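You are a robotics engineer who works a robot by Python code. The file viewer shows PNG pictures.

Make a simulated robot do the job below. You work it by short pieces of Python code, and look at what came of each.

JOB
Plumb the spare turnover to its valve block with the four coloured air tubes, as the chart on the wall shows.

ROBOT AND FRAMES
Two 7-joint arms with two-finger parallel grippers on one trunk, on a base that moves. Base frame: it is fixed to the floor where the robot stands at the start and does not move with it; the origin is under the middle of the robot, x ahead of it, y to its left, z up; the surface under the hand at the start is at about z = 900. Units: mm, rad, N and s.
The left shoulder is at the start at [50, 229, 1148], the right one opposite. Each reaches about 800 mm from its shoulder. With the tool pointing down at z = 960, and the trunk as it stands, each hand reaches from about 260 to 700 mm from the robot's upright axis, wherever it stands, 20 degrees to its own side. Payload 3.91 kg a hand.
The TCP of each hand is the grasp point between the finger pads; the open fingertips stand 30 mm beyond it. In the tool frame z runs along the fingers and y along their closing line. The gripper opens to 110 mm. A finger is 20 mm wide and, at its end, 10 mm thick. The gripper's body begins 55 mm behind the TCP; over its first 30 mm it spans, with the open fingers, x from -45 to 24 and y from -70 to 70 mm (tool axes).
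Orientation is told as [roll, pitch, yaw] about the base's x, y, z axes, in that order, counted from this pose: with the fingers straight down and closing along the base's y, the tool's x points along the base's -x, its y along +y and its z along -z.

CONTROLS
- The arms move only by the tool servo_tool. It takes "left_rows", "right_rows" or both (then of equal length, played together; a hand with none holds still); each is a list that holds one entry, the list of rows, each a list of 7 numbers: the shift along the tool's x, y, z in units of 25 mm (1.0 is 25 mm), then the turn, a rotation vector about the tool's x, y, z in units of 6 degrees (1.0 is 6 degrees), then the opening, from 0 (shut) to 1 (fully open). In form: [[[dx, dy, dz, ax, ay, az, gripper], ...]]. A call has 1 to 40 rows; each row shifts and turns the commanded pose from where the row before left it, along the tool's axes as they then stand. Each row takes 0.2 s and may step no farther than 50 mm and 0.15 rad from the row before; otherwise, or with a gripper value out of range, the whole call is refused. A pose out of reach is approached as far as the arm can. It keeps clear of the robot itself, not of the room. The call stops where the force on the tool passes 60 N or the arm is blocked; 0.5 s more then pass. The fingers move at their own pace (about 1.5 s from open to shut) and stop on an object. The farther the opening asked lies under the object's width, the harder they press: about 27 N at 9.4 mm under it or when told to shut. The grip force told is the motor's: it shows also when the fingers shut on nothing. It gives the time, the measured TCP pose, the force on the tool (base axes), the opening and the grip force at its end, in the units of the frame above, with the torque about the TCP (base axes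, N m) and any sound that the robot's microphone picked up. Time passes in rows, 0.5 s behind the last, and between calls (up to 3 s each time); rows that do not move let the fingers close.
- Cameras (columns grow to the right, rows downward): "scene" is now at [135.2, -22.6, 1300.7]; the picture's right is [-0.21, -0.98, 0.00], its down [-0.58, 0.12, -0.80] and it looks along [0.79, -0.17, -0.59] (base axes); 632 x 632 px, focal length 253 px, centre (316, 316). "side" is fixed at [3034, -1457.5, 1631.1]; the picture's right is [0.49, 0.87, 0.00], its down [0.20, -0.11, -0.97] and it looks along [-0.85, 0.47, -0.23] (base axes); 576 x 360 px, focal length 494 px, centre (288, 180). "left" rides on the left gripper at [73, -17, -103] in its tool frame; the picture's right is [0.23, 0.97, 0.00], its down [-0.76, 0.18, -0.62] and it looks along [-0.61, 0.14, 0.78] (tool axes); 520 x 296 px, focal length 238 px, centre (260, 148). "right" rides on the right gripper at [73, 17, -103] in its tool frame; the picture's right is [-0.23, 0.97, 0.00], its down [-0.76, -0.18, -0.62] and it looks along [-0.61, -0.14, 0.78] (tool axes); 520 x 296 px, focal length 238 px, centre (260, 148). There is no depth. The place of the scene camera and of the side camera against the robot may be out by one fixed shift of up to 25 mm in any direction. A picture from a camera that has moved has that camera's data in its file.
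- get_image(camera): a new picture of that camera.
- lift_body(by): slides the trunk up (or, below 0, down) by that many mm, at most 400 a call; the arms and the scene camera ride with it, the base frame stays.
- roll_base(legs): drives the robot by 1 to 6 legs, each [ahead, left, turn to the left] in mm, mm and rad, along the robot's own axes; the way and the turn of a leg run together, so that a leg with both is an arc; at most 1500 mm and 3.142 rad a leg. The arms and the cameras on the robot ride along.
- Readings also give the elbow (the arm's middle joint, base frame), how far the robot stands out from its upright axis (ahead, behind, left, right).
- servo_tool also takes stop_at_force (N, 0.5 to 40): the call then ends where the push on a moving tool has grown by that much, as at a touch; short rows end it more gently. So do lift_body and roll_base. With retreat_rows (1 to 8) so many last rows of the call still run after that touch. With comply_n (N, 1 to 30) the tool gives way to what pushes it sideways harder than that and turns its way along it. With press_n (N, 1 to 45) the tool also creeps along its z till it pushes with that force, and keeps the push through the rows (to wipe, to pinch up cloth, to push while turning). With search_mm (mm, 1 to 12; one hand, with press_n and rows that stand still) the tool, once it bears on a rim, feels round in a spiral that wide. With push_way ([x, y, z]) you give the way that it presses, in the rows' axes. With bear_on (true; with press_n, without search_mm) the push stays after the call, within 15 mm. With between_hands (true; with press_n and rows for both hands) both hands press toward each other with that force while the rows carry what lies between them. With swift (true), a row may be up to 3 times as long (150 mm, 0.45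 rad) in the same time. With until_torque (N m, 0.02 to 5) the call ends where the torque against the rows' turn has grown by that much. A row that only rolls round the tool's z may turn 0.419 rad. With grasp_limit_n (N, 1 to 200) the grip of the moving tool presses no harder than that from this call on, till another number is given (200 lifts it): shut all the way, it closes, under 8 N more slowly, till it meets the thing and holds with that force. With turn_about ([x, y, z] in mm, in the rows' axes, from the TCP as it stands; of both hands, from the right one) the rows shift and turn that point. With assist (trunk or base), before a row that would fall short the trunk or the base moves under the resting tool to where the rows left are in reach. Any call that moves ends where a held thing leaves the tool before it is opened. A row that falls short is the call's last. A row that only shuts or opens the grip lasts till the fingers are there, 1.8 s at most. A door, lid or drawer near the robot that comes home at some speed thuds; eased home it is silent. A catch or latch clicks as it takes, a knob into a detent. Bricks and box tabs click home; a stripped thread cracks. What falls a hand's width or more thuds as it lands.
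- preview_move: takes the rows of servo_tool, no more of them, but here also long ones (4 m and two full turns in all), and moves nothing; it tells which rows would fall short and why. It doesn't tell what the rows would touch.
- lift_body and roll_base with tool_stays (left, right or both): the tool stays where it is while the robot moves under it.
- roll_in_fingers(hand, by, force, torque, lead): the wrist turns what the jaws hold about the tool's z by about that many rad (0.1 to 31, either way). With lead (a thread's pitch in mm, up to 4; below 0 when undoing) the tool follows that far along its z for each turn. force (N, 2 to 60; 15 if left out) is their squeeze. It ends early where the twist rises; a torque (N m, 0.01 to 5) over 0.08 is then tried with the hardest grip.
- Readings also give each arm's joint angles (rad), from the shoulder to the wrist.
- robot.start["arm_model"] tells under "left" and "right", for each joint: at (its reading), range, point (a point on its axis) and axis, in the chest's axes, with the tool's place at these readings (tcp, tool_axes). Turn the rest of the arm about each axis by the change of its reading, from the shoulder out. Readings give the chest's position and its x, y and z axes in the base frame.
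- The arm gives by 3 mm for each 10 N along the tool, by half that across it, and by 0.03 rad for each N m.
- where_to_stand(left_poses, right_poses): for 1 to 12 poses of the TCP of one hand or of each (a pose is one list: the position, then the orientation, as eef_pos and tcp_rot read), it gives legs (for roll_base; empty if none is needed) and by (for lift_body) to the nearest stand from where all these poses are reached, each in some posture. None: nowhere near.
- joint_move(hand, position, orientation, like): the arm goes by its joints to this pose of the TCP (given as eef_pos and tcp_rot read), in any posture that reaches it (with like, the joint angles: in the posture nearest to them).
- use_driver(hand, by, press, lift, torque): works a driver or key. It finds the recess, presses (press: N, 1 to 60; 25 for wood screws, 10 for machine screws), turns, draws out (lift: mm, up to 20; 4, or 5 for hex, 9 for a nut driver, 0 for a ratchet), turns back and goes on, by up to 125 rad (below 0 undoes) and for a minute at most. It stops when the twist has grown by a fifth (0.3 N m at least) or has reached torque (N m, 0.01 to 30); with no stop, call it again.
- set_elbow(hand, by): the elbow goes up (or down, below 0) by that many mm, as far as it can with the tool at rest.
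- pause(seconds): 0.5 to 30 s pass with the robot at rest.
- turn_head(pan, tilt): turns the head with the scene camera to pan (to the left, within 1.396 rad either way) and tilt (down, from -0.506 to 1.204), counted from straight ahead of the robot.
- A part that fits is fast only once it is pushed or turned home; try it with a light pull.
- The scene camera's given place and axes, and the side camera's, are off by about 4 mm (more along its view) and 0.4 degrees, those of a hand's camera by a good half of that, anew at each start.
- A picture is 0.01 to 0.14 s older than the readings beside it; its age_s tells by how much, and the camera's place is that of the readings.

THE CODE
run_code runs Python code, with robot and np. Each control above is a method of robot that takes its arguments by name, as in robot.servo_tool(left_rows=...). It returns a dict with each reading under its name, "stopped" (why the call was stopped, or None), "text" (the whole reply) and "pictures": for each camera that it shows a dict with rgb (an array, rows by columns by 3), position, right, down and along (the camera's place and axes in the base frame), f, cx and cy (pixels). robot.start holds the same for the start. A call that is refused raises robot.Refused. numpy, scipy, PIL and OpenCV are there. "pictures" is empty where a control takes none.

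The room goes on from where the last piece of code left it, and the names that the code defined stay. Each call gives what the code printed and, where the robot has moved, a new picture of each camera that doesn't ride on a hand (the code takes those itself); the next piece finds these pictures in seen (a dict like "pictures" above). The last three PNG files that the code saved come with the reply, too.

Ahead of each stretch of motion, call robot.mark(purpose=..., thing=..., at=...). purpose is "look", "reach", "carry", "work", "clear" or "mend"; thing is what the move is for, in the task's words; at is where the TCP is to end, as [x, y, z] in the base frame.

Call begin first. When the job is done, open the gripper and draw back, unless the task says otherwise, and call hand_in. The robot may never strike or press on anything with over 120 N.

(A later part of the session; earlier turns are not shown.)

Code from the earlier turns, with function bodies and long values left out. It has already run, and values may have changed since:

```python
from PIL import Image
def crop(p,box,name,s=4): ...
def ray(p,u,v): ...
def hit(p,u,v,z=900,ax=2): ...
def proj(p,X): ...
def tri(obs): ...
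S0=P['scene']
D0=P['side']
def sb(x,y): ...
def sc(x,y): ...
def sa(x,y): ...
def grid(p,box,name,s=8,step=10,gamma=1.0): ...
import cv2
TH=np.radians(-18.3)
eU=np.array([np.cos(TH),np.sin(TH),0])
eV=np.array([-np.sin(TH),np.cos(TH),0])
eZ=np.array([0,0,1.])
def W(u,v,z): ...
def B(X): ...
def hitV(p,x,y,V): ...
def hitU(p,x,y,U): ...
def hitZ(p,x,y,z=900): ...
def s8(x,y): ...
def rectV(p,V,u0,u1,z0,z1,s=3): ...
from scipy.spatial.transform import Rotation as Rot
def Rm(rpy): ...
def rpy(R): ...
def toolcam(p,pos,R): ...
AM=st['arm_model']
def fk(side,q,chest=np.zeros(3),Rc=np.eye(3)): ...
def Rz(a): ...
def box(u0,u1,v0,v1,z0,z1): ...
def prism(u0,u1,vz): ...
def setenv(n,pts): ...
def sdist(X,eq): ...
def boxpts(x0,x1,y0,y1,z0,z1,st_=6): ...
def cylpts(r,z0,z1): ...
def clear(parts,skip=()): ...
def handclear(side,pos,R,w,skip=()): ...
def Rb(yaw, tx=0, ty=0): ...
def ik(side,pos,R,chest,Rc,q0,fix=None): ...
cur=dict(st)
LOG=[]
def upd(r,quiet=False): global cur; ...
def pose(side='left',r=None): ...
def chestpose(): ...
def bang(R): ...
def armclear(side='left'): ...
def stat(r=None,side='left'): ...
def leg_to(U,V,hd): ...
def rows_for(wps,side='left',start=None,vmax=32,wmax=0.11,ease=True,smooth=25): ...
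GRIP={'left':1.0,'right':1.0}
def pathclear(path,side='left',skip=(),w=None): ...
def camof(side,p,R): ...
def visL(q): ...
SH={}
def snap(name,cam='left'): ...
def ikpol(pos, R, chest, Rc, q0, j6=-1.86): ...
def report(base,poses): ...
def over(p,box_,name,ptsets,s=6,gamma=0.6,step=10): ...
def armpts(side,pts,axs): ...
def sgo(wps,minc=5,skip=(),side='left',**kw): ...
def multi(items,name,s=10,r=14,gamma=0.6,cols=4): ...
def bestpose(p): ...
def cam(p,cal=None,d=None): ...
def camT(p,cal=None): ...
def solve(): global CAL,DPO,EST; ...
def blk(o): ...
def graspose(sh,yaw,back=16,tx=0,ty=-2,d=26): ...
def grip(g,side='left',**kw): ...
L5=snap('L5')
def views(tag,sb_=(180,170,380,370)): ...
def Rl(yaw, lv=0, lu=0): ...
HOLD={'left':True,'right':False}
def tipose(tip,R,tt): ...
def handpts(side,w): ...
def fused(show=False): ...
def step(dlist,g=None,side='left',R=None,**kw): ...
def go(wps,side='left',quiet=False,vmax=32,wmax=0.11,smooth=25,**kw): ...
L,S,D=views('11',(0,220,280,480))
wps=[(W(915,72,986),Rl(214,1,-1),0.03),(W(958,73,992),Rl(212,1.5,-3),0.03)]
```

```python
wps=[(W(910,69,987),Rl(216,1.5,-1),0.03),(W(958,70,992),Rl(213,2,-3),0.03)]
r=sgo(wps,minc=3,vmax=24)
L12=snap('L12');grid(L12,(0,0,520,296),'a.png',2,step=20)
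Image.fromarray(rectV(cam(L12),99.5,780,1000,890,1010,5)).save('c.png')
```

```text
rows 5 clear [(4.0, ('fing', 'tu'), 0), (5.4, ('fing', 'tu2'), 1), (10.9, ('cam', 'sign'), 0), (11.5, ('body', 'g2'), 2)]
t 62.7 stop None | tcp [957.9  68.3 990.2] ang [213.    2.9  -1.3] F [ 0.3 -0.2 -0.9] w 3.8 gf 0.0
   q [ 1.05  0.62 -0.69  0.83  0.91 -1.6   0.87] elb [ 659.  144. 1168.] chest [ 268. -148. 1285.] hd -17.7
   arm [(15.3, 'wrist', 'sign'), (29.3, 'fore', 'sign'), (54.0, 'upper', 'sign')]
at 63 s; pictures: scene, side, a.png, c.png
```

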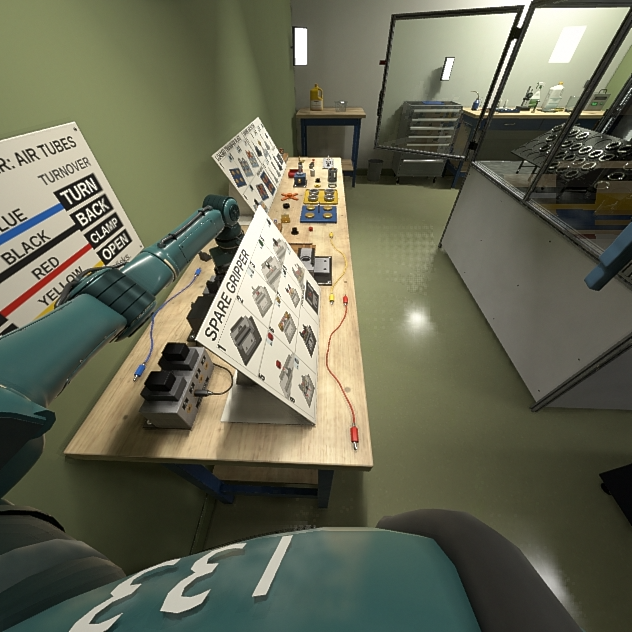

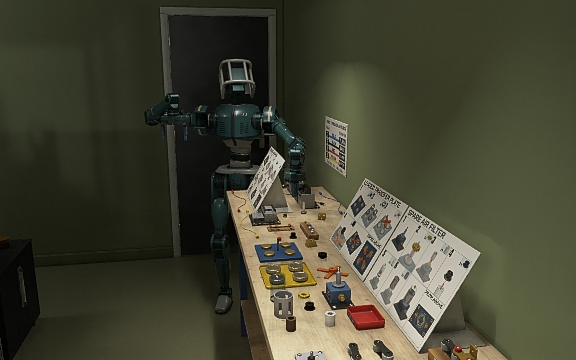

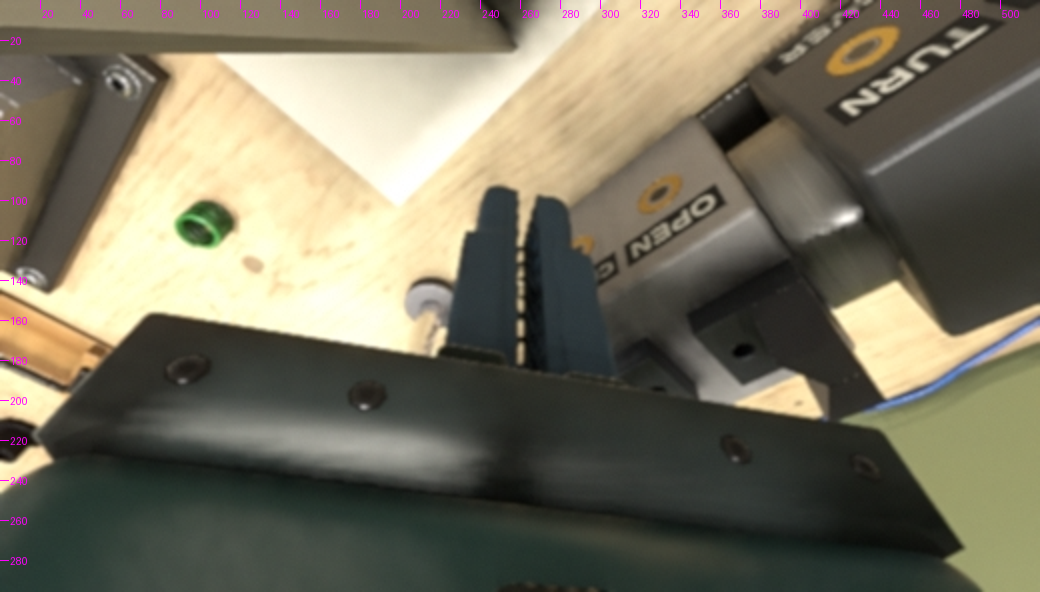

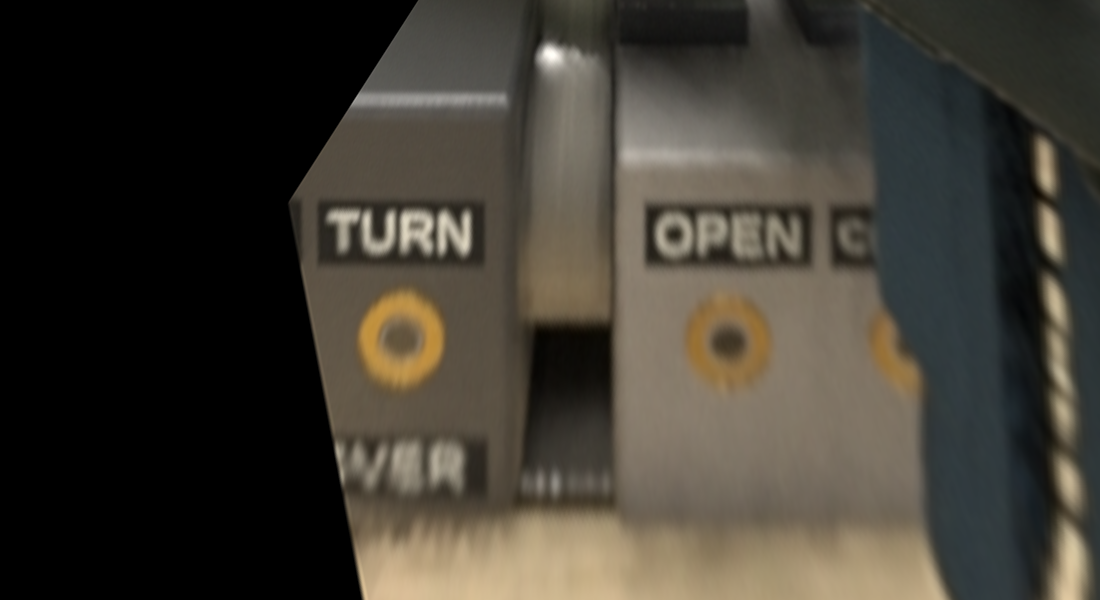

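```python
def ringc(p,u0):
    im=rectV(cam(p),99.3,u0-14,u0+14,929,957,8).astype(float)
    m=(im[...,0]-im[...,2]);m=np.clip(m-0.55*m.max(),0,None)>0
    ys,xs=np.nonzero(m);return u0-14+(np.percentile(xs,1)+np.percentile(xs,99))/16,957-(np.percentile(ys,1)+np.percentile(ys,99))/16
print('BACK',ringc(SH['L11'],825),'TURN',ringc(L12,861),'OPEN',ringc(L12,925.5))
D=SH['D10'];print('B side',hitZ(D,321.3,203.6,906),hitZ(D,324.5,205,906),'ref black far start',hitZ(D0,330,211.4,906),'scene',hitZ(S0,*sb(392,460),906))
def jac(pts,axs,p): return np.vstack([np.cross(axs,p-pts).T,axs.T])
def simarm(path,q,chest,Rc,wr=150.,lim=1.87,sub=3,start=None):
    q=np.array(q,float);out=[];rg=np.array(AM['left']['range'])
    pp,Rp,_,_=fk('left',q,chest,Rc)
    for item in path:
        p1,R1=item[0],item[1];ch,Rch=(item[3],item[4]) if len(item)>3 else (chest,Rc)
        for k in range(sub*2):
            p,R,pts,axs=fk('left',q,ch,Rch)
            e=np.r_[p1-p,Rot.from_matrix(R1@R.T).as_rotvec()*wr];J=jac(pts,axs,p);J[3:]*=wr
            Ji=J.T@np.linalg.inv(J@J.T+25*np.eye(6));q=q+Ji@e*(0.5 if k<sub else 1)
            n=np.linalg.svd(J)[2][-1]
            if q[5]<-lim and abs(n[5])>0.05: q=q+n*np.clip((-lim-q[5])/n[5],-0.1,0.1)
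            q=np.clip(q,rg[:,0],rg[:,1])
        p,R,pts,axs=fk('left',q,ch,Rch);out.append((q.copy(),pts,axs,np.linalg.norm(p-p1)))
    return out
# test on the logged moves
U_=[];
for l in LOG:
    if 'left_joint angles' in l and (not U_ or np.abs(np.array(l['left_joint angles'])-U_[-1]['left_joint angles']).max()>0.08): U_.append(l)
for a,b in zip(U_[:-1],U_[1:]):
    if np.linalg.norm(np.array(a['chest position'])-b['chest position'])>8: continue
    pa,Ra=pose('left',a);pb,Rb_=pose('left',b);_,path=rows_for([(pb,Rb_,0)],start=(pa,Ra,0))
    o=simarm(path,a['left_joint angles'],np.array(b['chest position']),np.array(b['chest axes']).T)
    print(b['clock'],'pred',B(o[-1][1][3]).round(),'real',B(b['left_elbow']).round(),'from',B(a['left_elbow']).round(),o[-1][0][[2,5]],np.array(b['left_joint angles'])[[2,5]])
```

```text
BACK (np.float64(824.75), np.float64(944.5625)) TURN (np.float64(860.25), np.float64(942.625)) OPEN (np.float64(925.5), np.float64(942.125))
B side [897.41 215.7  906.  ] [926.27 225.49 906.  ] ref black far start [1042.65  222.91  906.  ] scene [1053.61  232.02  906.  ]
12.7 pred [ 362.  225. 1162.] real [ 363.  234. 1174.] from [ 311.  236. 1112.] [-0.75 -1.85] [-0.83 -1.8 ]
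15.1 pred [ 360.  237. 1176.] real [ 361.  234. 1174.] from [ 363.  234. 1174.] [-0.86 -1.59] [-0.86 -1.59]
16.5 pred [ 375.  212. 1165.] real [ 376.  211. 1167.] from [ 361.  234. 1174.] [-0.88 -1.46] [-0.87 -1.47]
23.2 pred [ 409.  187. 1214.] real [ 408.  186. 1214.] from [ 376.  211. 1167.] [-1.02 -1.75] [-1.   -1.76]
27.0 pred [ 339.  253. 1170.] real [ 339.  254. 1170.] from [ 408.  186. 1214.] [-0.8  -1.58] [-0.79 -1.58]
35.1 pred [ 397.  249. 1153.] real [ 396.  247. 1149.] from [ 437.  191. 1144.] [-1.03 -1.61] [-1.   -1.62]
47.2 pred [ 422.  215. 1141.] real [ 423.  216. 1144.] from [ 396.  247. 1149.] [-0.79 -1.8 ] [-0.8 -1.8]
60.7 pred [ 607.  215. 1138.] real [ 607.  217. 1137.] from [ 574.  270. 1162.] [-0.62 -1.71] [-0.6  -1.71]
62.7 pred [ 658.  148. 1169.] real [ 659.  144. 1168.] from [ 607.  217. 1137.] [-0.7 -1.6] [-0.69 -1.6 ]
at 63 s; pictures: none, as the robot has not moved
```

```python
TP=dict(BACK=np.array([824.6,99.3,943.3]),TURN=np.array([860.5,99.2,943.3]),OPEN=np.array([925.4,99.0,943.2]),CLAMP=np.array([961.5,98.9,943.2]))
setenv('tu',box(803,884,99,167,900,993));setenv('tu2',box(884,984,99,167,900,981));setenv('jaws',box(902,984,118,153,980,1016));setenv('tplate',box(800,986,100,197,900,906))
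setenv('pin',box(1025,1060,85,115,900,950))
def armpath(path,q=None,chest=None):
    c,Rc=chest or chestpose();q=cur['left_joint angles'] if q is None else q
    o=simarm(path,q,c,Rc,lim=1.8);best={}
    for i,(q,pts,axs,e) in enumerate(o):
        for d,n,en in clear(armpts('left',pts,axs))[:4]:
            if (n,en) not in best or d<best[(n,en)][0]: best[(n,en)]=(d,i)
    return sorted([(v[0],k,v[1]) for k,v in best.items()])[:4],max(x[3] for x in o),o
def check(wps,skip=(),start=None,q=None,chest=None,**kw):
    rows,path=rows_for(wps,start=start,**kw);pc=pathclear(path,'left',skip);ac,err,o=armpath(path,q,chest)
    print('rows',len(rows),'hand',pc[:3],'\n     arm',ac[:3],'err',round(err,1),'q',o[-1][0],'elb',B(o[-1][1][3]).round())
    return pc,ac,err,o
def sgo(wps,minc=3,mina=7,skip=(),**kw):
    pc,ac,err,o=check(wps,skip,**{k:kw[k] for k in('vmax','wmax','smooth') if k in kw})
    if pc[0][0]<minc or ac[0][0]<mina or err>4: raise RuntimeError('too close')
    return go(wps,**kw)
def basepath(U,V,hd,stays,start=None,chest=None,n=10):
    c,Rc=chest or chestpose();p,R=start or pose();h0=np.arctan2(Rc[1,0],Rc[0,0]);h1=np.radians(hd)+TH;c1=W(U,V,c[2]);path=[]
    for k in range(1,n+1):
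        s=k/n;ch=c+(c1-c)*s;Rch=Rz(h0+(h1-h0)*s)
        path.append((p,R,GRIP['left'],ch,Rch) if stays else (ch+Rch@Rc.T@(p-c),Rch@Rc.T@R,GRIP['left'],ch,Rch))
    return path
def sroll(U,V,hd,stays=False,minc=5,mina=12,dry=False):
    path=basepath(U,V,hd,stays);pc=pathclear([x[:3] for x in path]);ac,err,o=armpath(path)
    print('roll hand',pc[:2],'arm',ac[:3],'err',round(err,1),'elb',B(o[-1][1][3]).round())
    if dry: return path,o
    if (not stays and pc[0][0]<minc) or ac[0][0]<mina or err>4: raise RuntimeError('too close')
    r=upd(robot.roll_base(legs=[leg_to(U,V,hd)],**({'tool_stays':'left'} if stays else {})));return r
wps=[(W(955,72,1005),Rl(185,2,-3),0.05),(W(945,90,1052),Rl(150,2,-4),0.15),(W(925,195,1052),Rl(80,0,-4),0.3),(W(900,222,985),Rl(45,1,-1),0.35)]
_=check(wps)
```

```text
rows 29 hand [(4.4, ('fing', 'jaws'), 17), (7.0, ('fing', 'tu2'), 6), (8.2, ('cam', 'chart'), 28)] 
     arm [(9.4, ('elbow', 'chart'), 28), (12.3, ('fore', 'chart'), 28), (14.4, ('elbow', 'wall'), 28)] err 0.0 q [ 0.94  1.06 -0.88  1.03  1.27 -1.5  -2.17] elb [ 599.  262. 1197.]
at 63 s; pictures: none, as the robot has not moved
```

```python
robot.mark(purpose='reach',thing="black air tube's free plug",at=list(map(float,W(895,215,931))))
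wps=[(W(955,71,1008),Rl(185,2,-3),0.05),(W(948,88,1056),Rl(150,2,-4),0.15),(W(930,195,1056),Rl(80,0,-4),0.3),(W(905,218,990),Rl(42,1,-1),0.35)]
r=sgo(wps,mina=5)
L13=snap('L13');grid(L13,(0,0,520,296),'a.png',2,step=20);print(armclear())
```

```text
rows 29 hand [(8.4, ('fing', 'jaws'), 17), (8.9, ('fing', 'tu2'), 5), (13.7, ('body', 'g2'), 1)] 
     arm [(13.5, ('elbow', 'chart'), 28), (15.1, ('wrist', 'sign'), 0), (16.7, ('fore', 'chart'), 28)] err 0.0 q [ 0.96  1.04 -0.89  1.01  1.26 -1.51 -2.22] elb [ 604.  258. 1198.]
t 69.2 stop None | tcp [903.1 218.9 990.6] ang [41.9 -1.8 -0.3] F [ 0.1 -0.3 -0.3] w 38.1 gf 0.1
   q [ 0.94  1.03 -0.85  1.01  1.25 -1.52 -2.24] elb [ 604.  257. 1196.] chest [ 267. -148. 1286.] hd -17.7
([(13.2, 'elbow', 'chart'), (16.6, 'fore', 'chart'), (18.2, 'elbow', 'wall')], np.float64(1.4813583692983483))
at 69 s; pictures: scene, side, a.png
```

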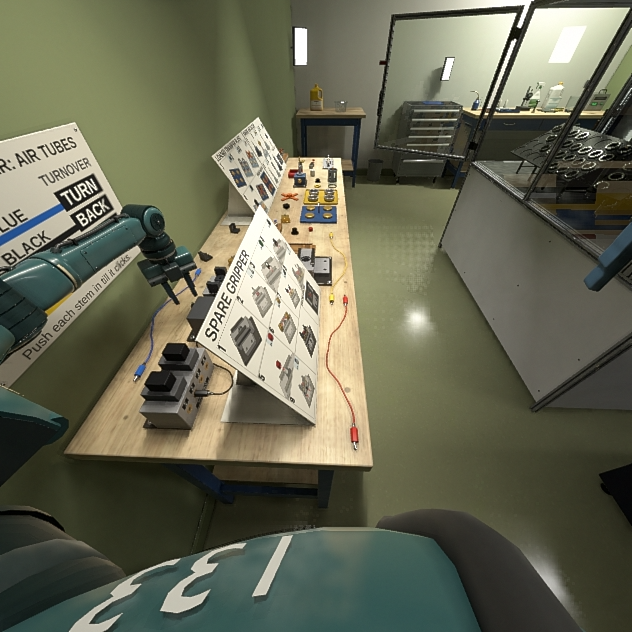

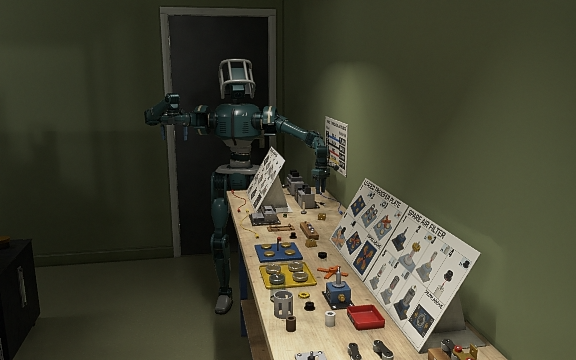

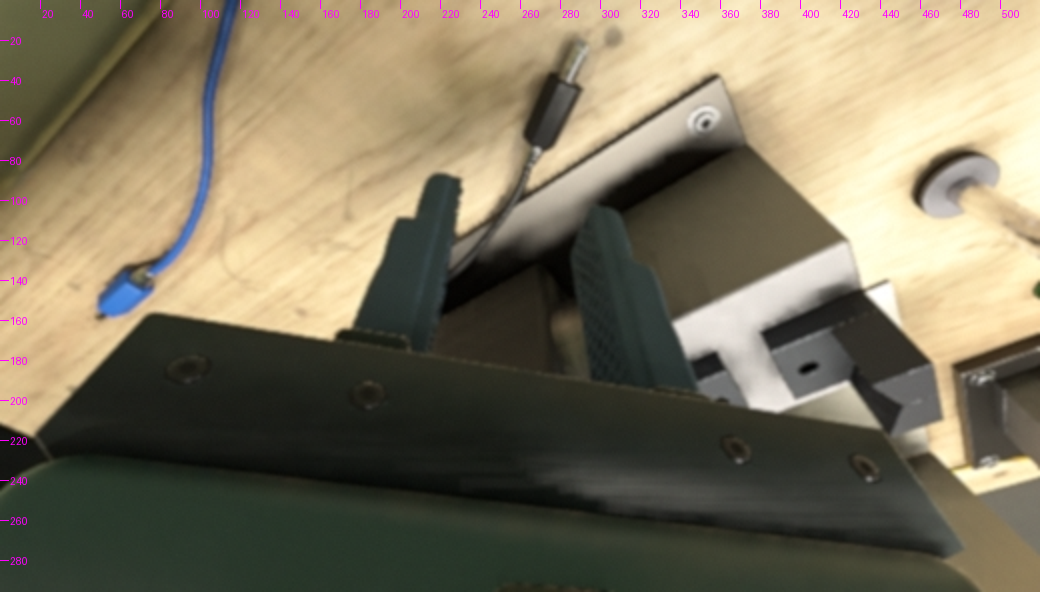

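```python
c=cam(L13)
def rectZ(p,z,u0,u1,v0,v1,s=8):
    uu,vv=np.meshgrid(np.arange(u0,u1,1/s)+.5/s,np.arange(v1,v0,-1/s)-.5/s)
    X=uu[...,None]*eU+vv[...,None]*eV+z*eZ
    q=proj(p,X.reshape(-1,3)).reshape(*uu.shape,2).astype(np.float32)-0.5
    return cv2.remap(p['rgb'],q[...,0],q[...,1],cv2.INTER_CUBIC)
grid(L13,(235,5,325,115),'a.png',10,gamma=0.7)
print('plate',hitZ(c,359.5,37,906),hitZ(c,232,118,906),hitZ(c,373,72,906))
print('blue far',hitZ(c,63,147,906),'pin',hitZ(c,479,92,903))
```

```text
plate [982.14 199.17 906.  ] [861.46 199.92 906.  ] [981.83 166.69 906.  ]
blue far [707.54 270.84 906.  ] pin [1054.58   90.7   903.  ]
at 69 s; pictures: a.png
```

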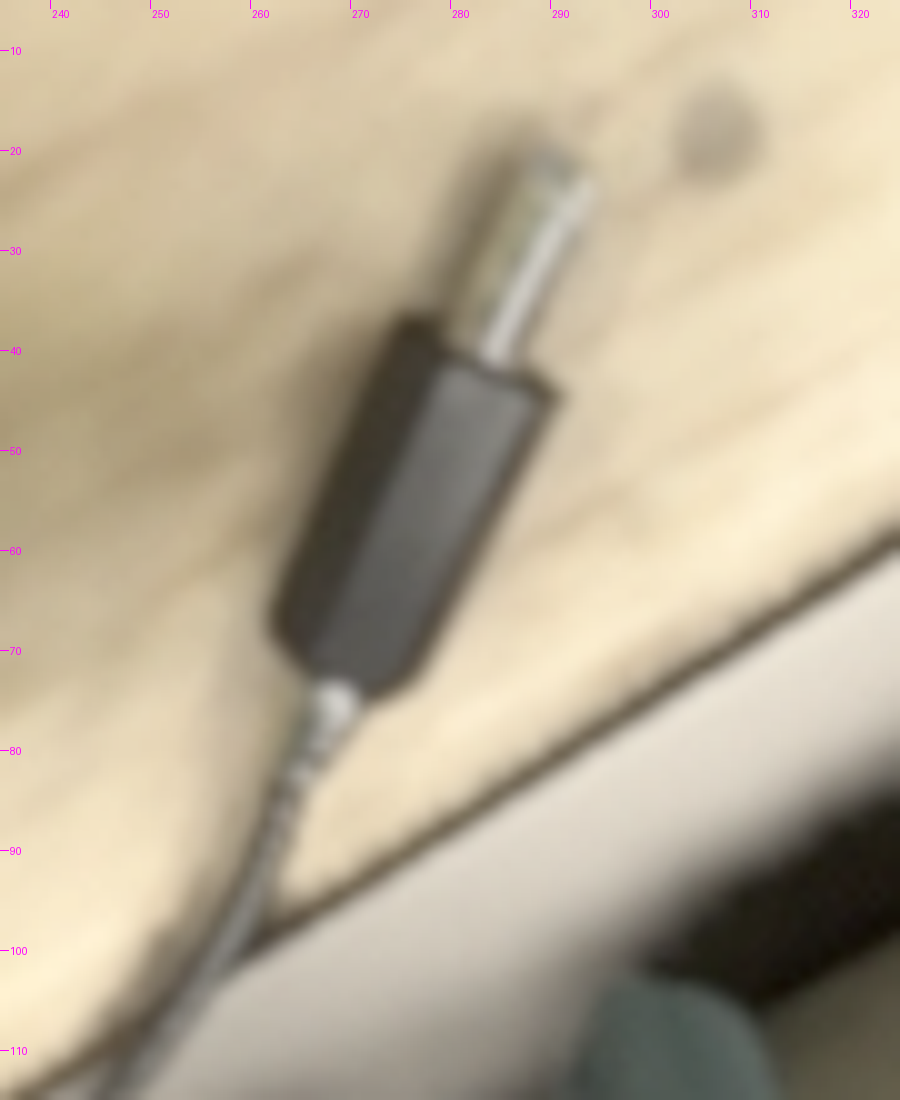

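```python
setenv('tplate',box(800,984,100,199.5,900,906))
def plugfit(c,tip,shL,shR,reL,reR,z=906):
    t=hitZ(c,*tip,z);a,b,d,e=[hitZ(c,*q,z) for q in(shL,shR,reL,reR)]
    sh=(a+b)/2;re_=(d+e)/2;v=(t-re_)+(sh-re_)
    yaw=np.degrees(np.arctan2(v[1],v[0]));print('sh',sh,'len',np.linalg.norm(sh-re_).round(1),'stem',np.linalg.norm(t-sh).round(1),'w',np.linalg.norm(a-b).round(1),np.linalg.norm(d-e).round(1),'yaw',yaw.round(1),np.degrees(np.arctan2(*(sh-re_)[[1,0]])).round(1))
    return sh,yaw
sh,yaw=plugfit(c,(291.7,21.5),(275.3,35.8),(291.5,44.3),(261.5,67),(276.8,73.3))
for tx in(0,-3,-5):
    pg,Rg=graspose(sh,yaw,tx=tx,d=26);print(tx,B(pg),handclear('left',pg,Rg,21)[:5])
```

```text
sh [934.89 230.05 906.  ] len 24.7 stem 13.4 w 13.8 13.5 yaw 31.5 31.2
0 [922.03 222.16 931.98] [(-0.6, 'fing', 'tplate'), (1.4, 'fing', 'table'), (6.3, 'body', 'tu2'), (9.4, 'body', 'jaws'), (13.5, 'body', 'tu')]
-3 [921.32 223.32 931.95] [(-0.7, 'fing', 'tplate'), (0.3, 'fing', 'table'), (9.1, 'body', 'tu2'), (13.1, 'body', 'jaws'), (13.7, 'body', 'tu')]
-5 [920.84 224.09 931.89] [(-0.8, 'fing', 'tplate'), (-0.4, 'fing', 'table'), (10.7, 'body', 'tu2'), (15.0, 'body', 'tu'), (15.2, 'cam', 'wall')]
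at 69 s; pictures: none, as the robot has not moved
```

```python
pg,Rg=graspose(sh,yaw,back=15.5,tx=-1,d=26);pg=pg+W(-0.5,0.85,0)*1.0;print(handclear('left',pg,Rg,19)[:4])
r=sgo([(pg+[0,0,30],Rg,22/110),(pg+[0,0,15],Rg,19/110)],vmax=18,mina=5,minc=2)
L14=snap('L14');grid(L14,(215,35,325,145),'a.png',9,gamma=0.7)
t,R=fused(True);print(B(t),'want',B(pg))
```

```text
[(1.0, 'fing', 'table'), (1.3, 'fing', 'tplate'), (7.2, 'body', 'tu2'), (11.7, 'body', 'jaws')]
rows 5 hand [(11.1, ('fing', 'tplate'), 4), (11.3, ('body', 'jaws'), 2), (13.0, ('cam', 'chart'), 0)] 
     arm [(16.0, ('elbow', 'chart'), 0), (19.1, ('fore', 'chart'), 0), (21.0, ('elbow', 'wall'), 0)] err 0.0 q [ 1.01  0.88 -0.89  0.69  1.21 -1.46 -2.57] elb [ 629.  218. 1184.]
t 71.4 stop None | tcp [923.1 224.1 945.9] ang [31.5 -0.9 -1.9] F [0.4 0.1 0.3] w 18.7 gf 0.0
   q [ 1.01  0.87 -0.89  0.67  1.2  -1.46 -2.58] elb [ 630.  214. 1185.] chest [ 267. -148. 1286.] hd -17.7
read [923.12 224.09 945.9 ] cam [922.72 224.2  946.26] fk [923.69 224.11 946.8 ]
[923.14 224.13 946.23] want [921.72 223.66 931.98]
at 71 s; pictures: scene, side, a.png
```

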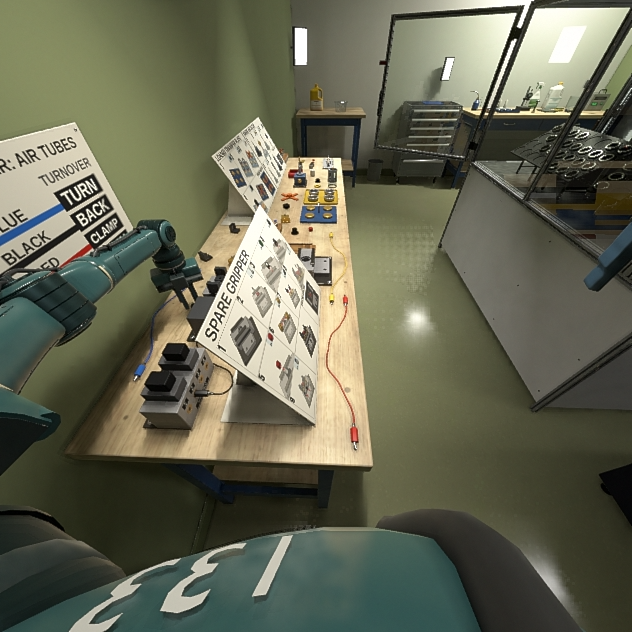

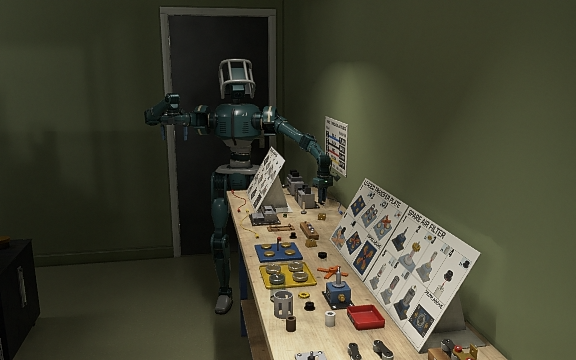

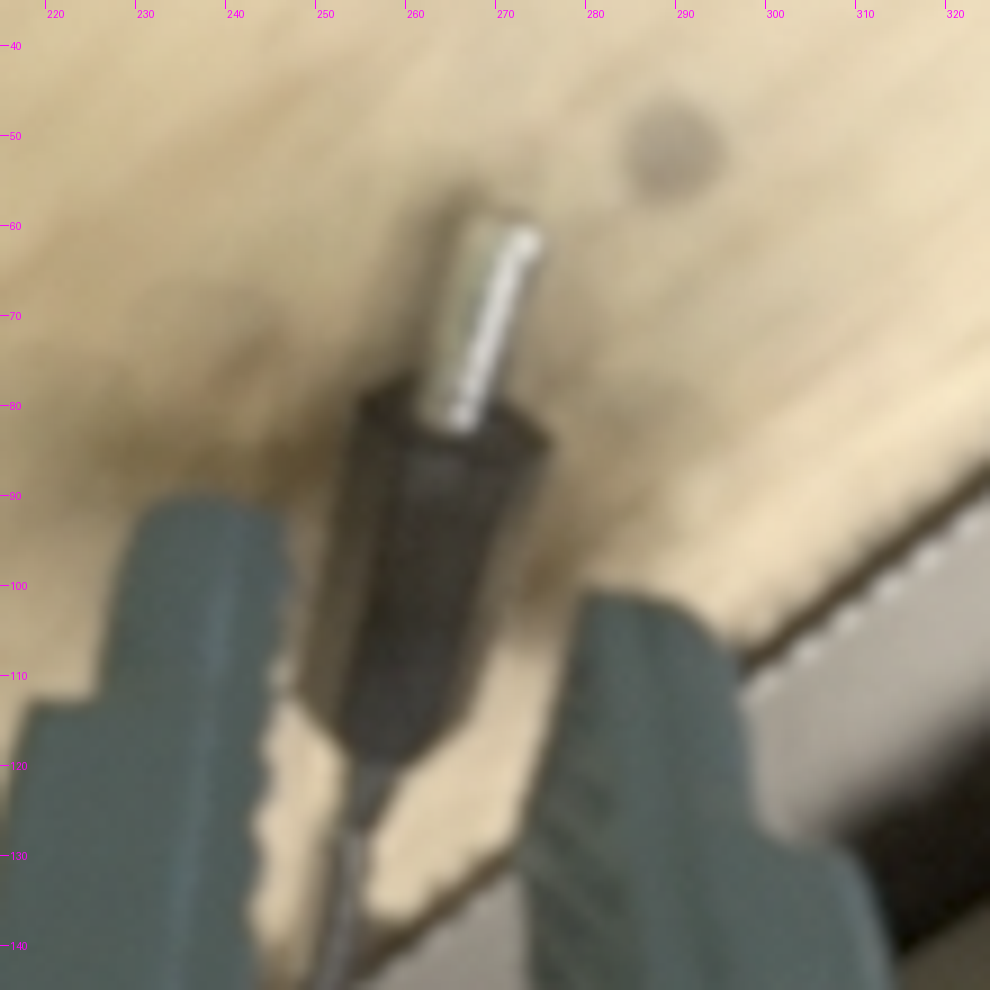

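```python
c=cam(L14);sh2,yaw2=plugfit(c,(271.5,59.5),(254.7,79.3),(276.7,84),(247.5,112),(267,115));print('plate',hitZ(c,256,144,906),hitZ(c,320,90,906))
shm=0.65*sh2+0.35*sh;yawm=0.5*(yaw+yaw2)
pg,Rg=graspose(shm,yawm,back=15.5,tx=-1,d=26);pg=pg+W(-0.5,0.85,0)*0.8;print(B(pg))
r=go([(pg+[0,0,8],Rg,19/110),(pg+[0,0,-1],Rg,19/110)],vmax=4,smooth=0,stop_at_force=3)
t,R=fused(True)
```

```text
sh [934.97 230.6  906.  ] len 24.0 stem 14.2 w 14.2 13.7 yaw 31.6 31.5
plate [894.12 199.6  906.  ] [955.43 201.57 906.  ]
[921.87 223.84 931.98]
t 72.6 stop None | tcp [920.8 224.3 931.7] ang [31.5 -0.9 -1.9] F [-0.5 -0.1  0.1] w 18.7 gf 0.0
   q [ 0.99  0.85 -0.89  0.65  1.2  -1.43 -2.59] elb [ 630.  211. 1177.] chest [ 267. -148. 1286.] hd -17.7
read [920.85 224.28 931.7 ] cam [920.9  223.08 931.8 ] fk [921.54 222.81 931.28]
at 73 s; pictures: scene, side
```

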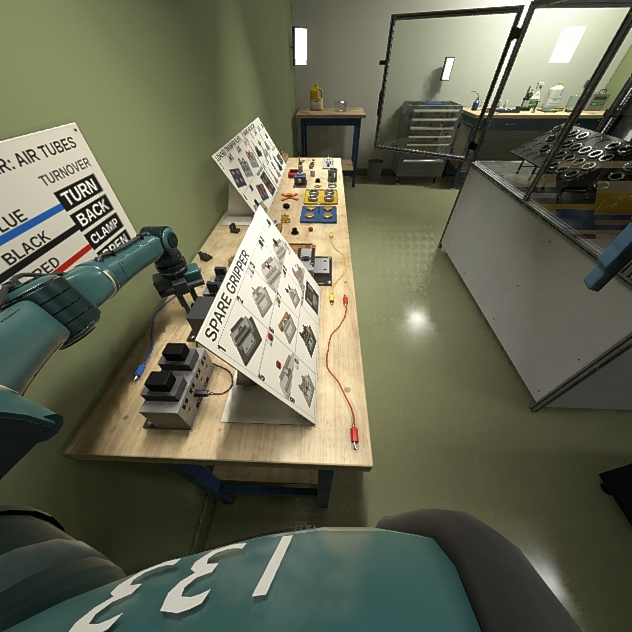

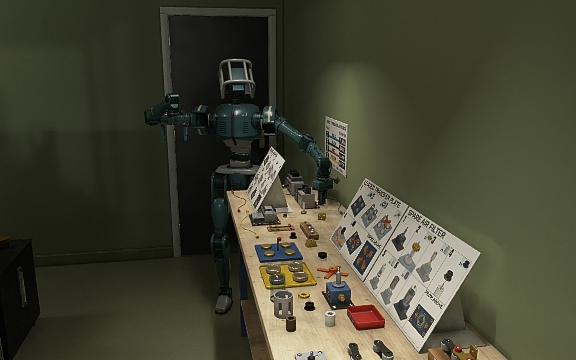

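```python
r=grip(0);HOLD['left']=True
L15=snap('L15');grid(L15,(230,50,300,150),'a.png',9,gamma=0.6)
if cur['left_grip_width']>11:
    robot.mark(purpose='carry',thing='black air tube to turnover port BACK',at=list(map(float,W(824.6,82,970))))
    r=sgo([(W(915,224,965),Rl(35,0,1),0),(W(900,220,992),Rl(48,0,0),0)],skip=[('fing','table'),('fing','tplate'),('plug','table'),('plug','tplate')],mina=5,vmax=25)
    r=sroll(145,-160,-17.7,mina=5)
    L,S,D=views('16',(60,200,300,440))
```

```text
t 73.2 stop None | tcp [920.8 224.3 931.7] ang [31.5 -0.9 -1.8] F [-0.3 -1.3  0.4] w 13.7 gf 27.0
   q [ 0.99  0.85 -0.89  0.65  1.2  -1.43 -2.59] elb [ 630.  211. 1177.] chest [ 267. -148. 1286.] hd -17.7
rows 5 hand [(10.1, ('cam', 'chart'), 4), (10.9, ('body', 'jaws'), 1), (13.3, ('body', 'tu'), 0)] 
     arm [(12.7, ('elbow', 'chart'), 4), (17.0, ('fore', 'chart'), 4), (17.7, ('elbow', 'wall'), 4)] err 0.0 q [ 0.94  1.04 -0.84  1.03  1.22 -1.55 -2.12] elb [ 602.  258. 1195.]
t 74.7 stop None | tcp [899.7 219.9 992.8] ang [48.2 -0.1  0.1] F [-0.3  0.1 -0.2] w 0.0 gf 21.0
   q [ 0.97  1.05 -0.9   1.03  1.26 -1.53 -2.1 ] elb [ 605.  261. 1198.] chest [ 266. -148. 1284.] hd -17.7
roll hand [(11.4, ('cam', 'chart'), 0), (16.4, ('cam', 'wall'), 0)] arm [(13.2, ('elbow', 'chart'), 0), (16.4, ('fore', 'chart'), 0), (18.2, ('elbow', 'wall'), 0)] err 0.0 elb [ 480.  247. 1199.]
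t 76.3 stop stopped in leg 1: the held thing left the tool; the commanded pose is now the measured one | tcp [899.7 219.7 992.6] ang [48.1 -0.1  0.1] F [-0.9 -0.3  0.2] w 0.0 gf 21.2
   q [ 0.97  1.05 -0.9   1.03  1.26 -1.53 -2.1 ] elb [ 605.  261. 1198.] chest [ 266. -147. 1284.] hd -17.7
at 76 s; pictures: scene, side, a.png, b.png, c.png
```

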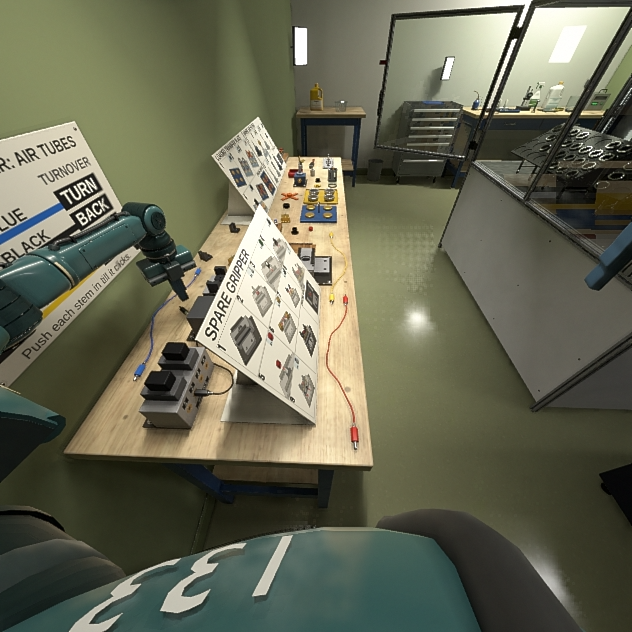

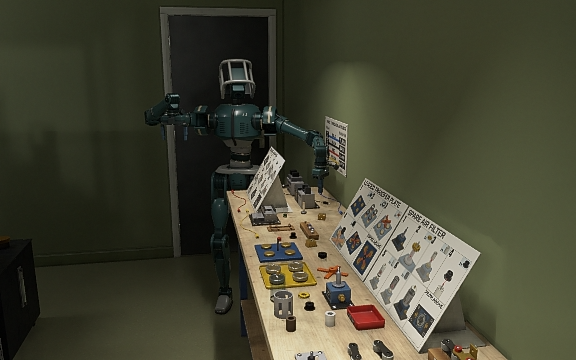

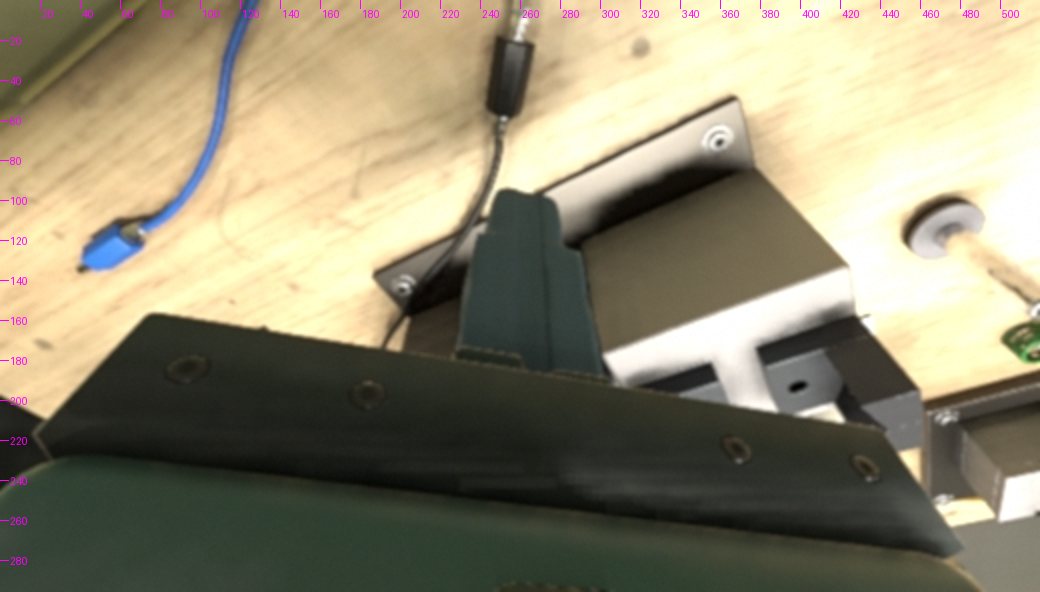

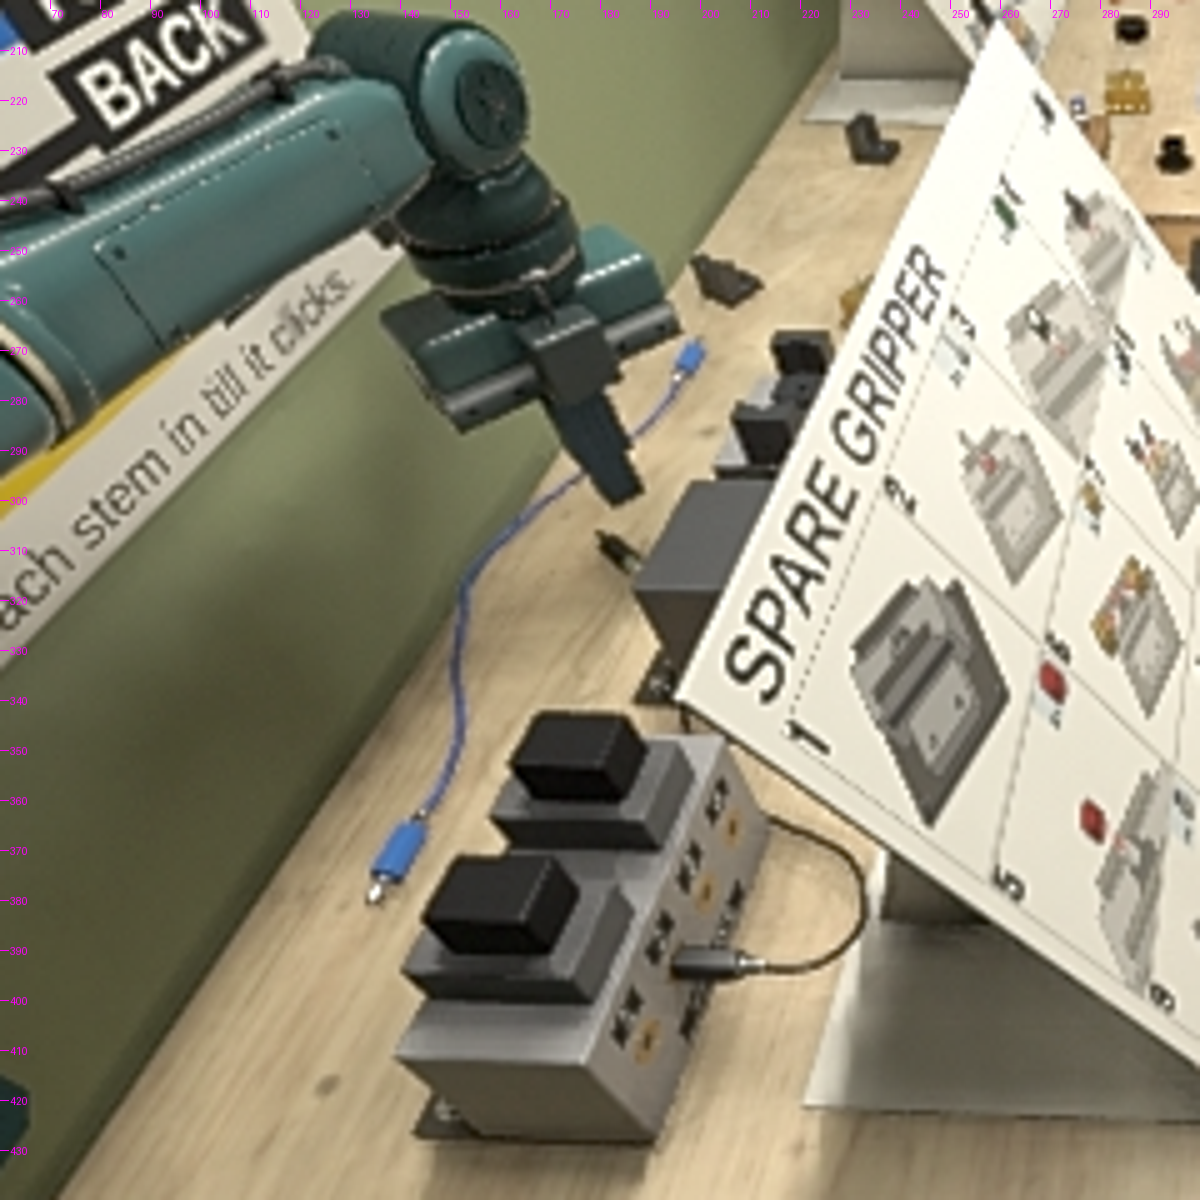

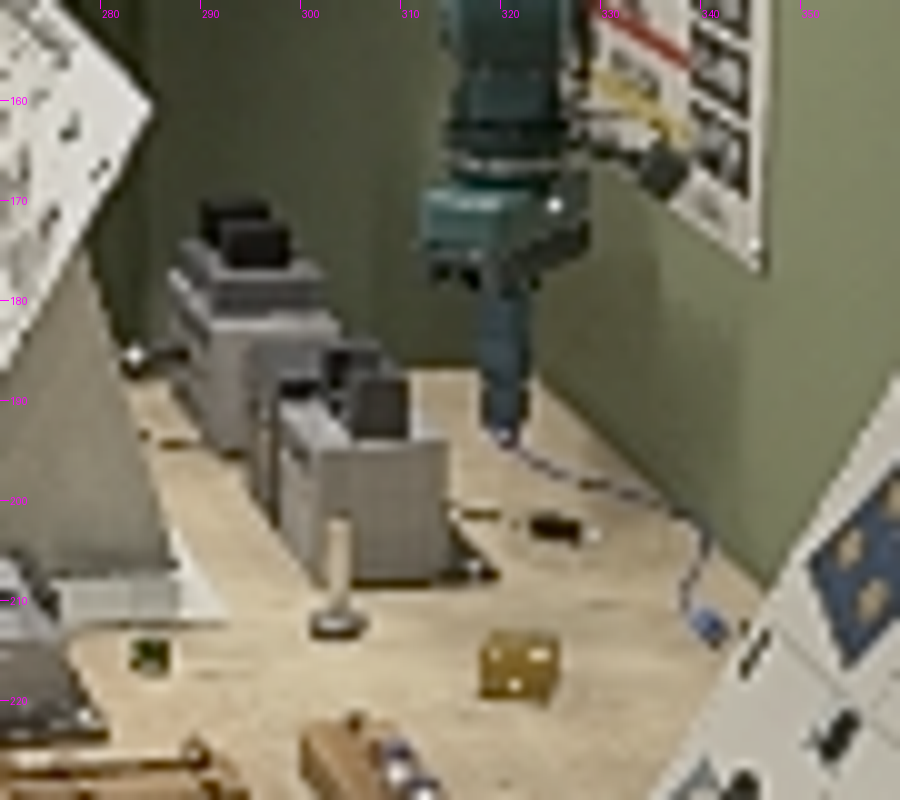

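```python
HOLD['left']=False
a=[]
for p in(L5,L15):
    grid(p,(230,50,300,150),'t.png',9,gamma=0.5);a.append(np.array(Image.open('t.png')))
Image.fromarray(np.hstack(a)).save('a.png')
L16=SH['L16'];grid(L16,(215,0,305,100),'b.png',10,gamma=0.7)
for l in LOG[-12:]: print(l['clock'],l['left_grip_width'],l['left_finger_force'],l['stopped'])
```

```text
Traceback (most recent call last):
  File "code50", line 8, in <module>
    for l in LOG[-12:]: print(l['clock'],l['left_grip_width'],l['left_finger_force'],l['stopped'])
                              ~^^^^^^^^^
KeyError: 'clock'
at 76 s; pictures: t.png, a.png, b.png
```

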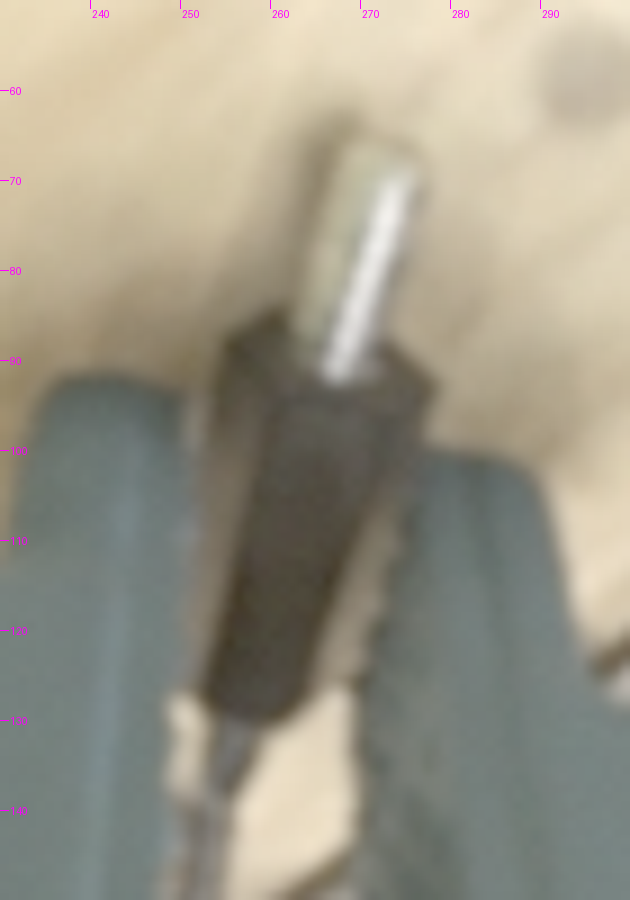

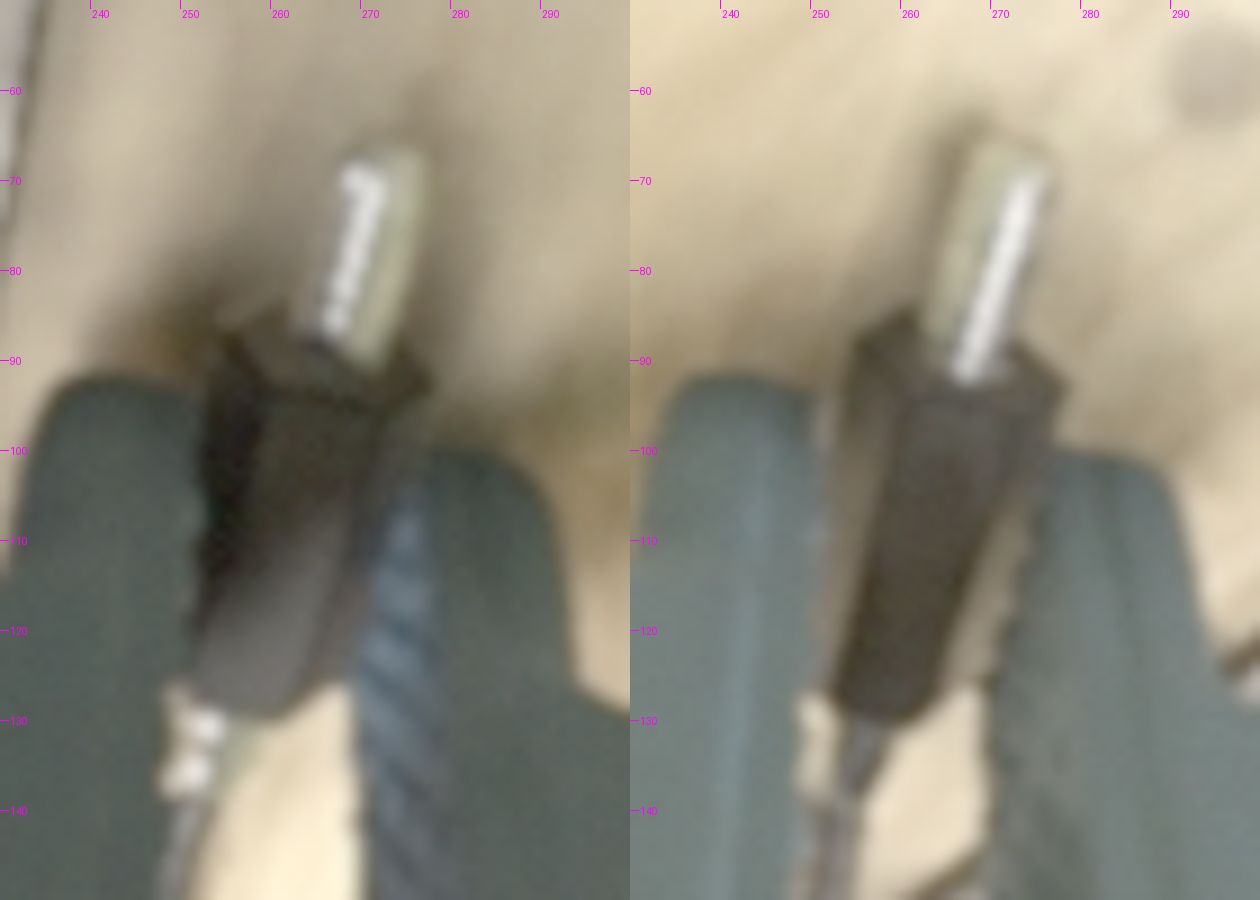

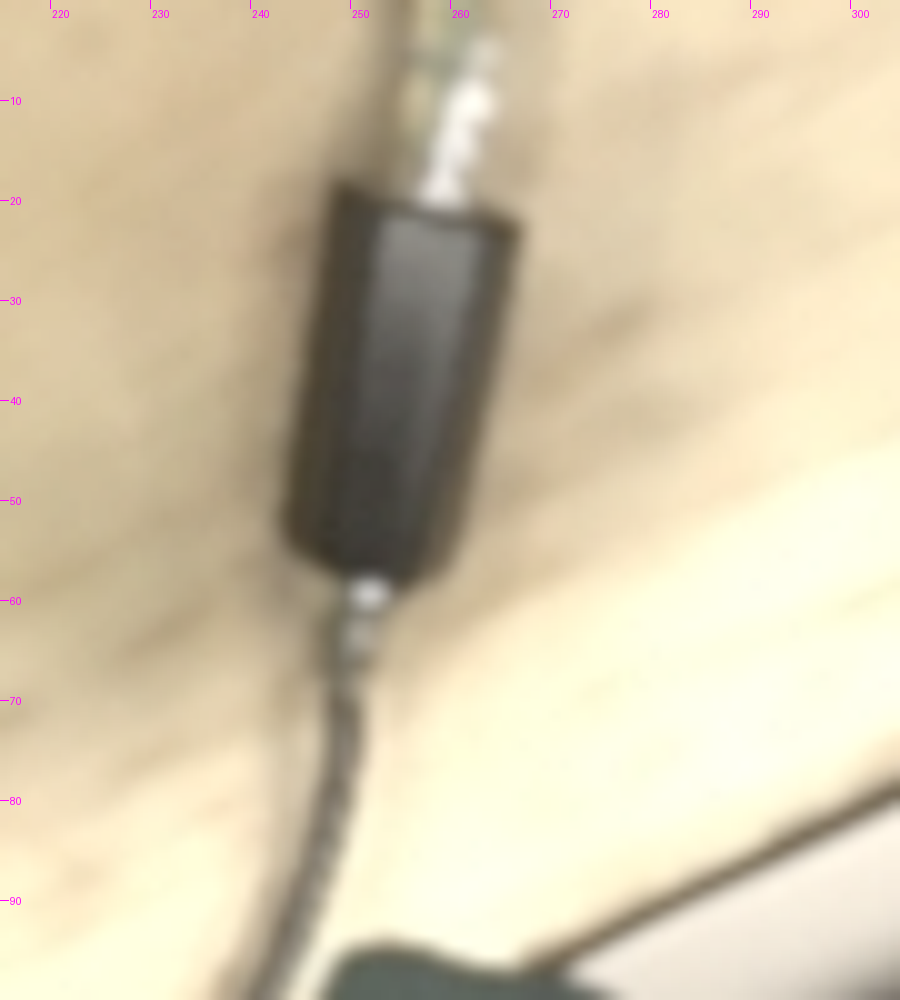

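```python
c=cam(L16);sh,yaw=plugfit(c,(261.3,1),(248,17.5),(267.6,22.3),(242.7,53),(261,56.5))
pg,Rg=graspose(sh,yaw,back=15,tx=0,ty=-1,d=24.3);print(B(pg),handclear('left',pg,Rg,22)[:5])
robot.mark(purpose='mend',thing="black air tube's free plug",at=list(map(float,pg)))
r=sgo([(pg+[0,0,35],Rg,22/110),(pg+[0,0,16],Rg,22/110)],vmax=18,mina=5,minc=2)
L17=snap('L17');grid(L17,(215,35,325,145),'a.png',9,gamma=0.7)
```

```text
sh [917.71 255.65 906.  ] len 24.7 stem 11.8 w 14.3 14.4 yaw 50.1 50.2
[908.36 244.48 930.3 ] [(-12.2, 'cam', 'wall'), (-0.2, 'fing', 'table'), (1.1, 'cam', 'chart'), (23.1, 'body', 'tu2'), (23.4, 'fing', 'tplate')]
rows 5 hand [(-12.2, ('cam', 'wall'), 3), (-3.0, ('cam', 'chart'), 3), (15.8, ('fing', 'table'), 4)] 
     arm [(13.7, ('elbow', 'chart'), 0), (16.3, ('fore', 'chart'), 0), (18.7, ('elbow', 'wall'), 0)] err 0.0 q [ 0.96  0.96 -0.91  0.77  1.25 -1.44 -2.23] elb [ 614.  239. 1185.]
Traceback (most recent call last):
  File "code51", line 5, in <module>
    r=sgo([(pg+[0,0,35],Rg,22/110),(pg+[0,0,16],Rg,22/110)],vmax=18,mina=5,minc=2)
  File "code43", line 18, in sgo
    if pc[0][0]<minc or ac[0][0]<mina or err>4: raise RuntimeError('too close')
                                                ^^^^^^^^^^^^^^^^^^^^^^^^^^^^^^^
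RuntimeError: too close
at 76 s; pictures: none, as the robot has not moved
```

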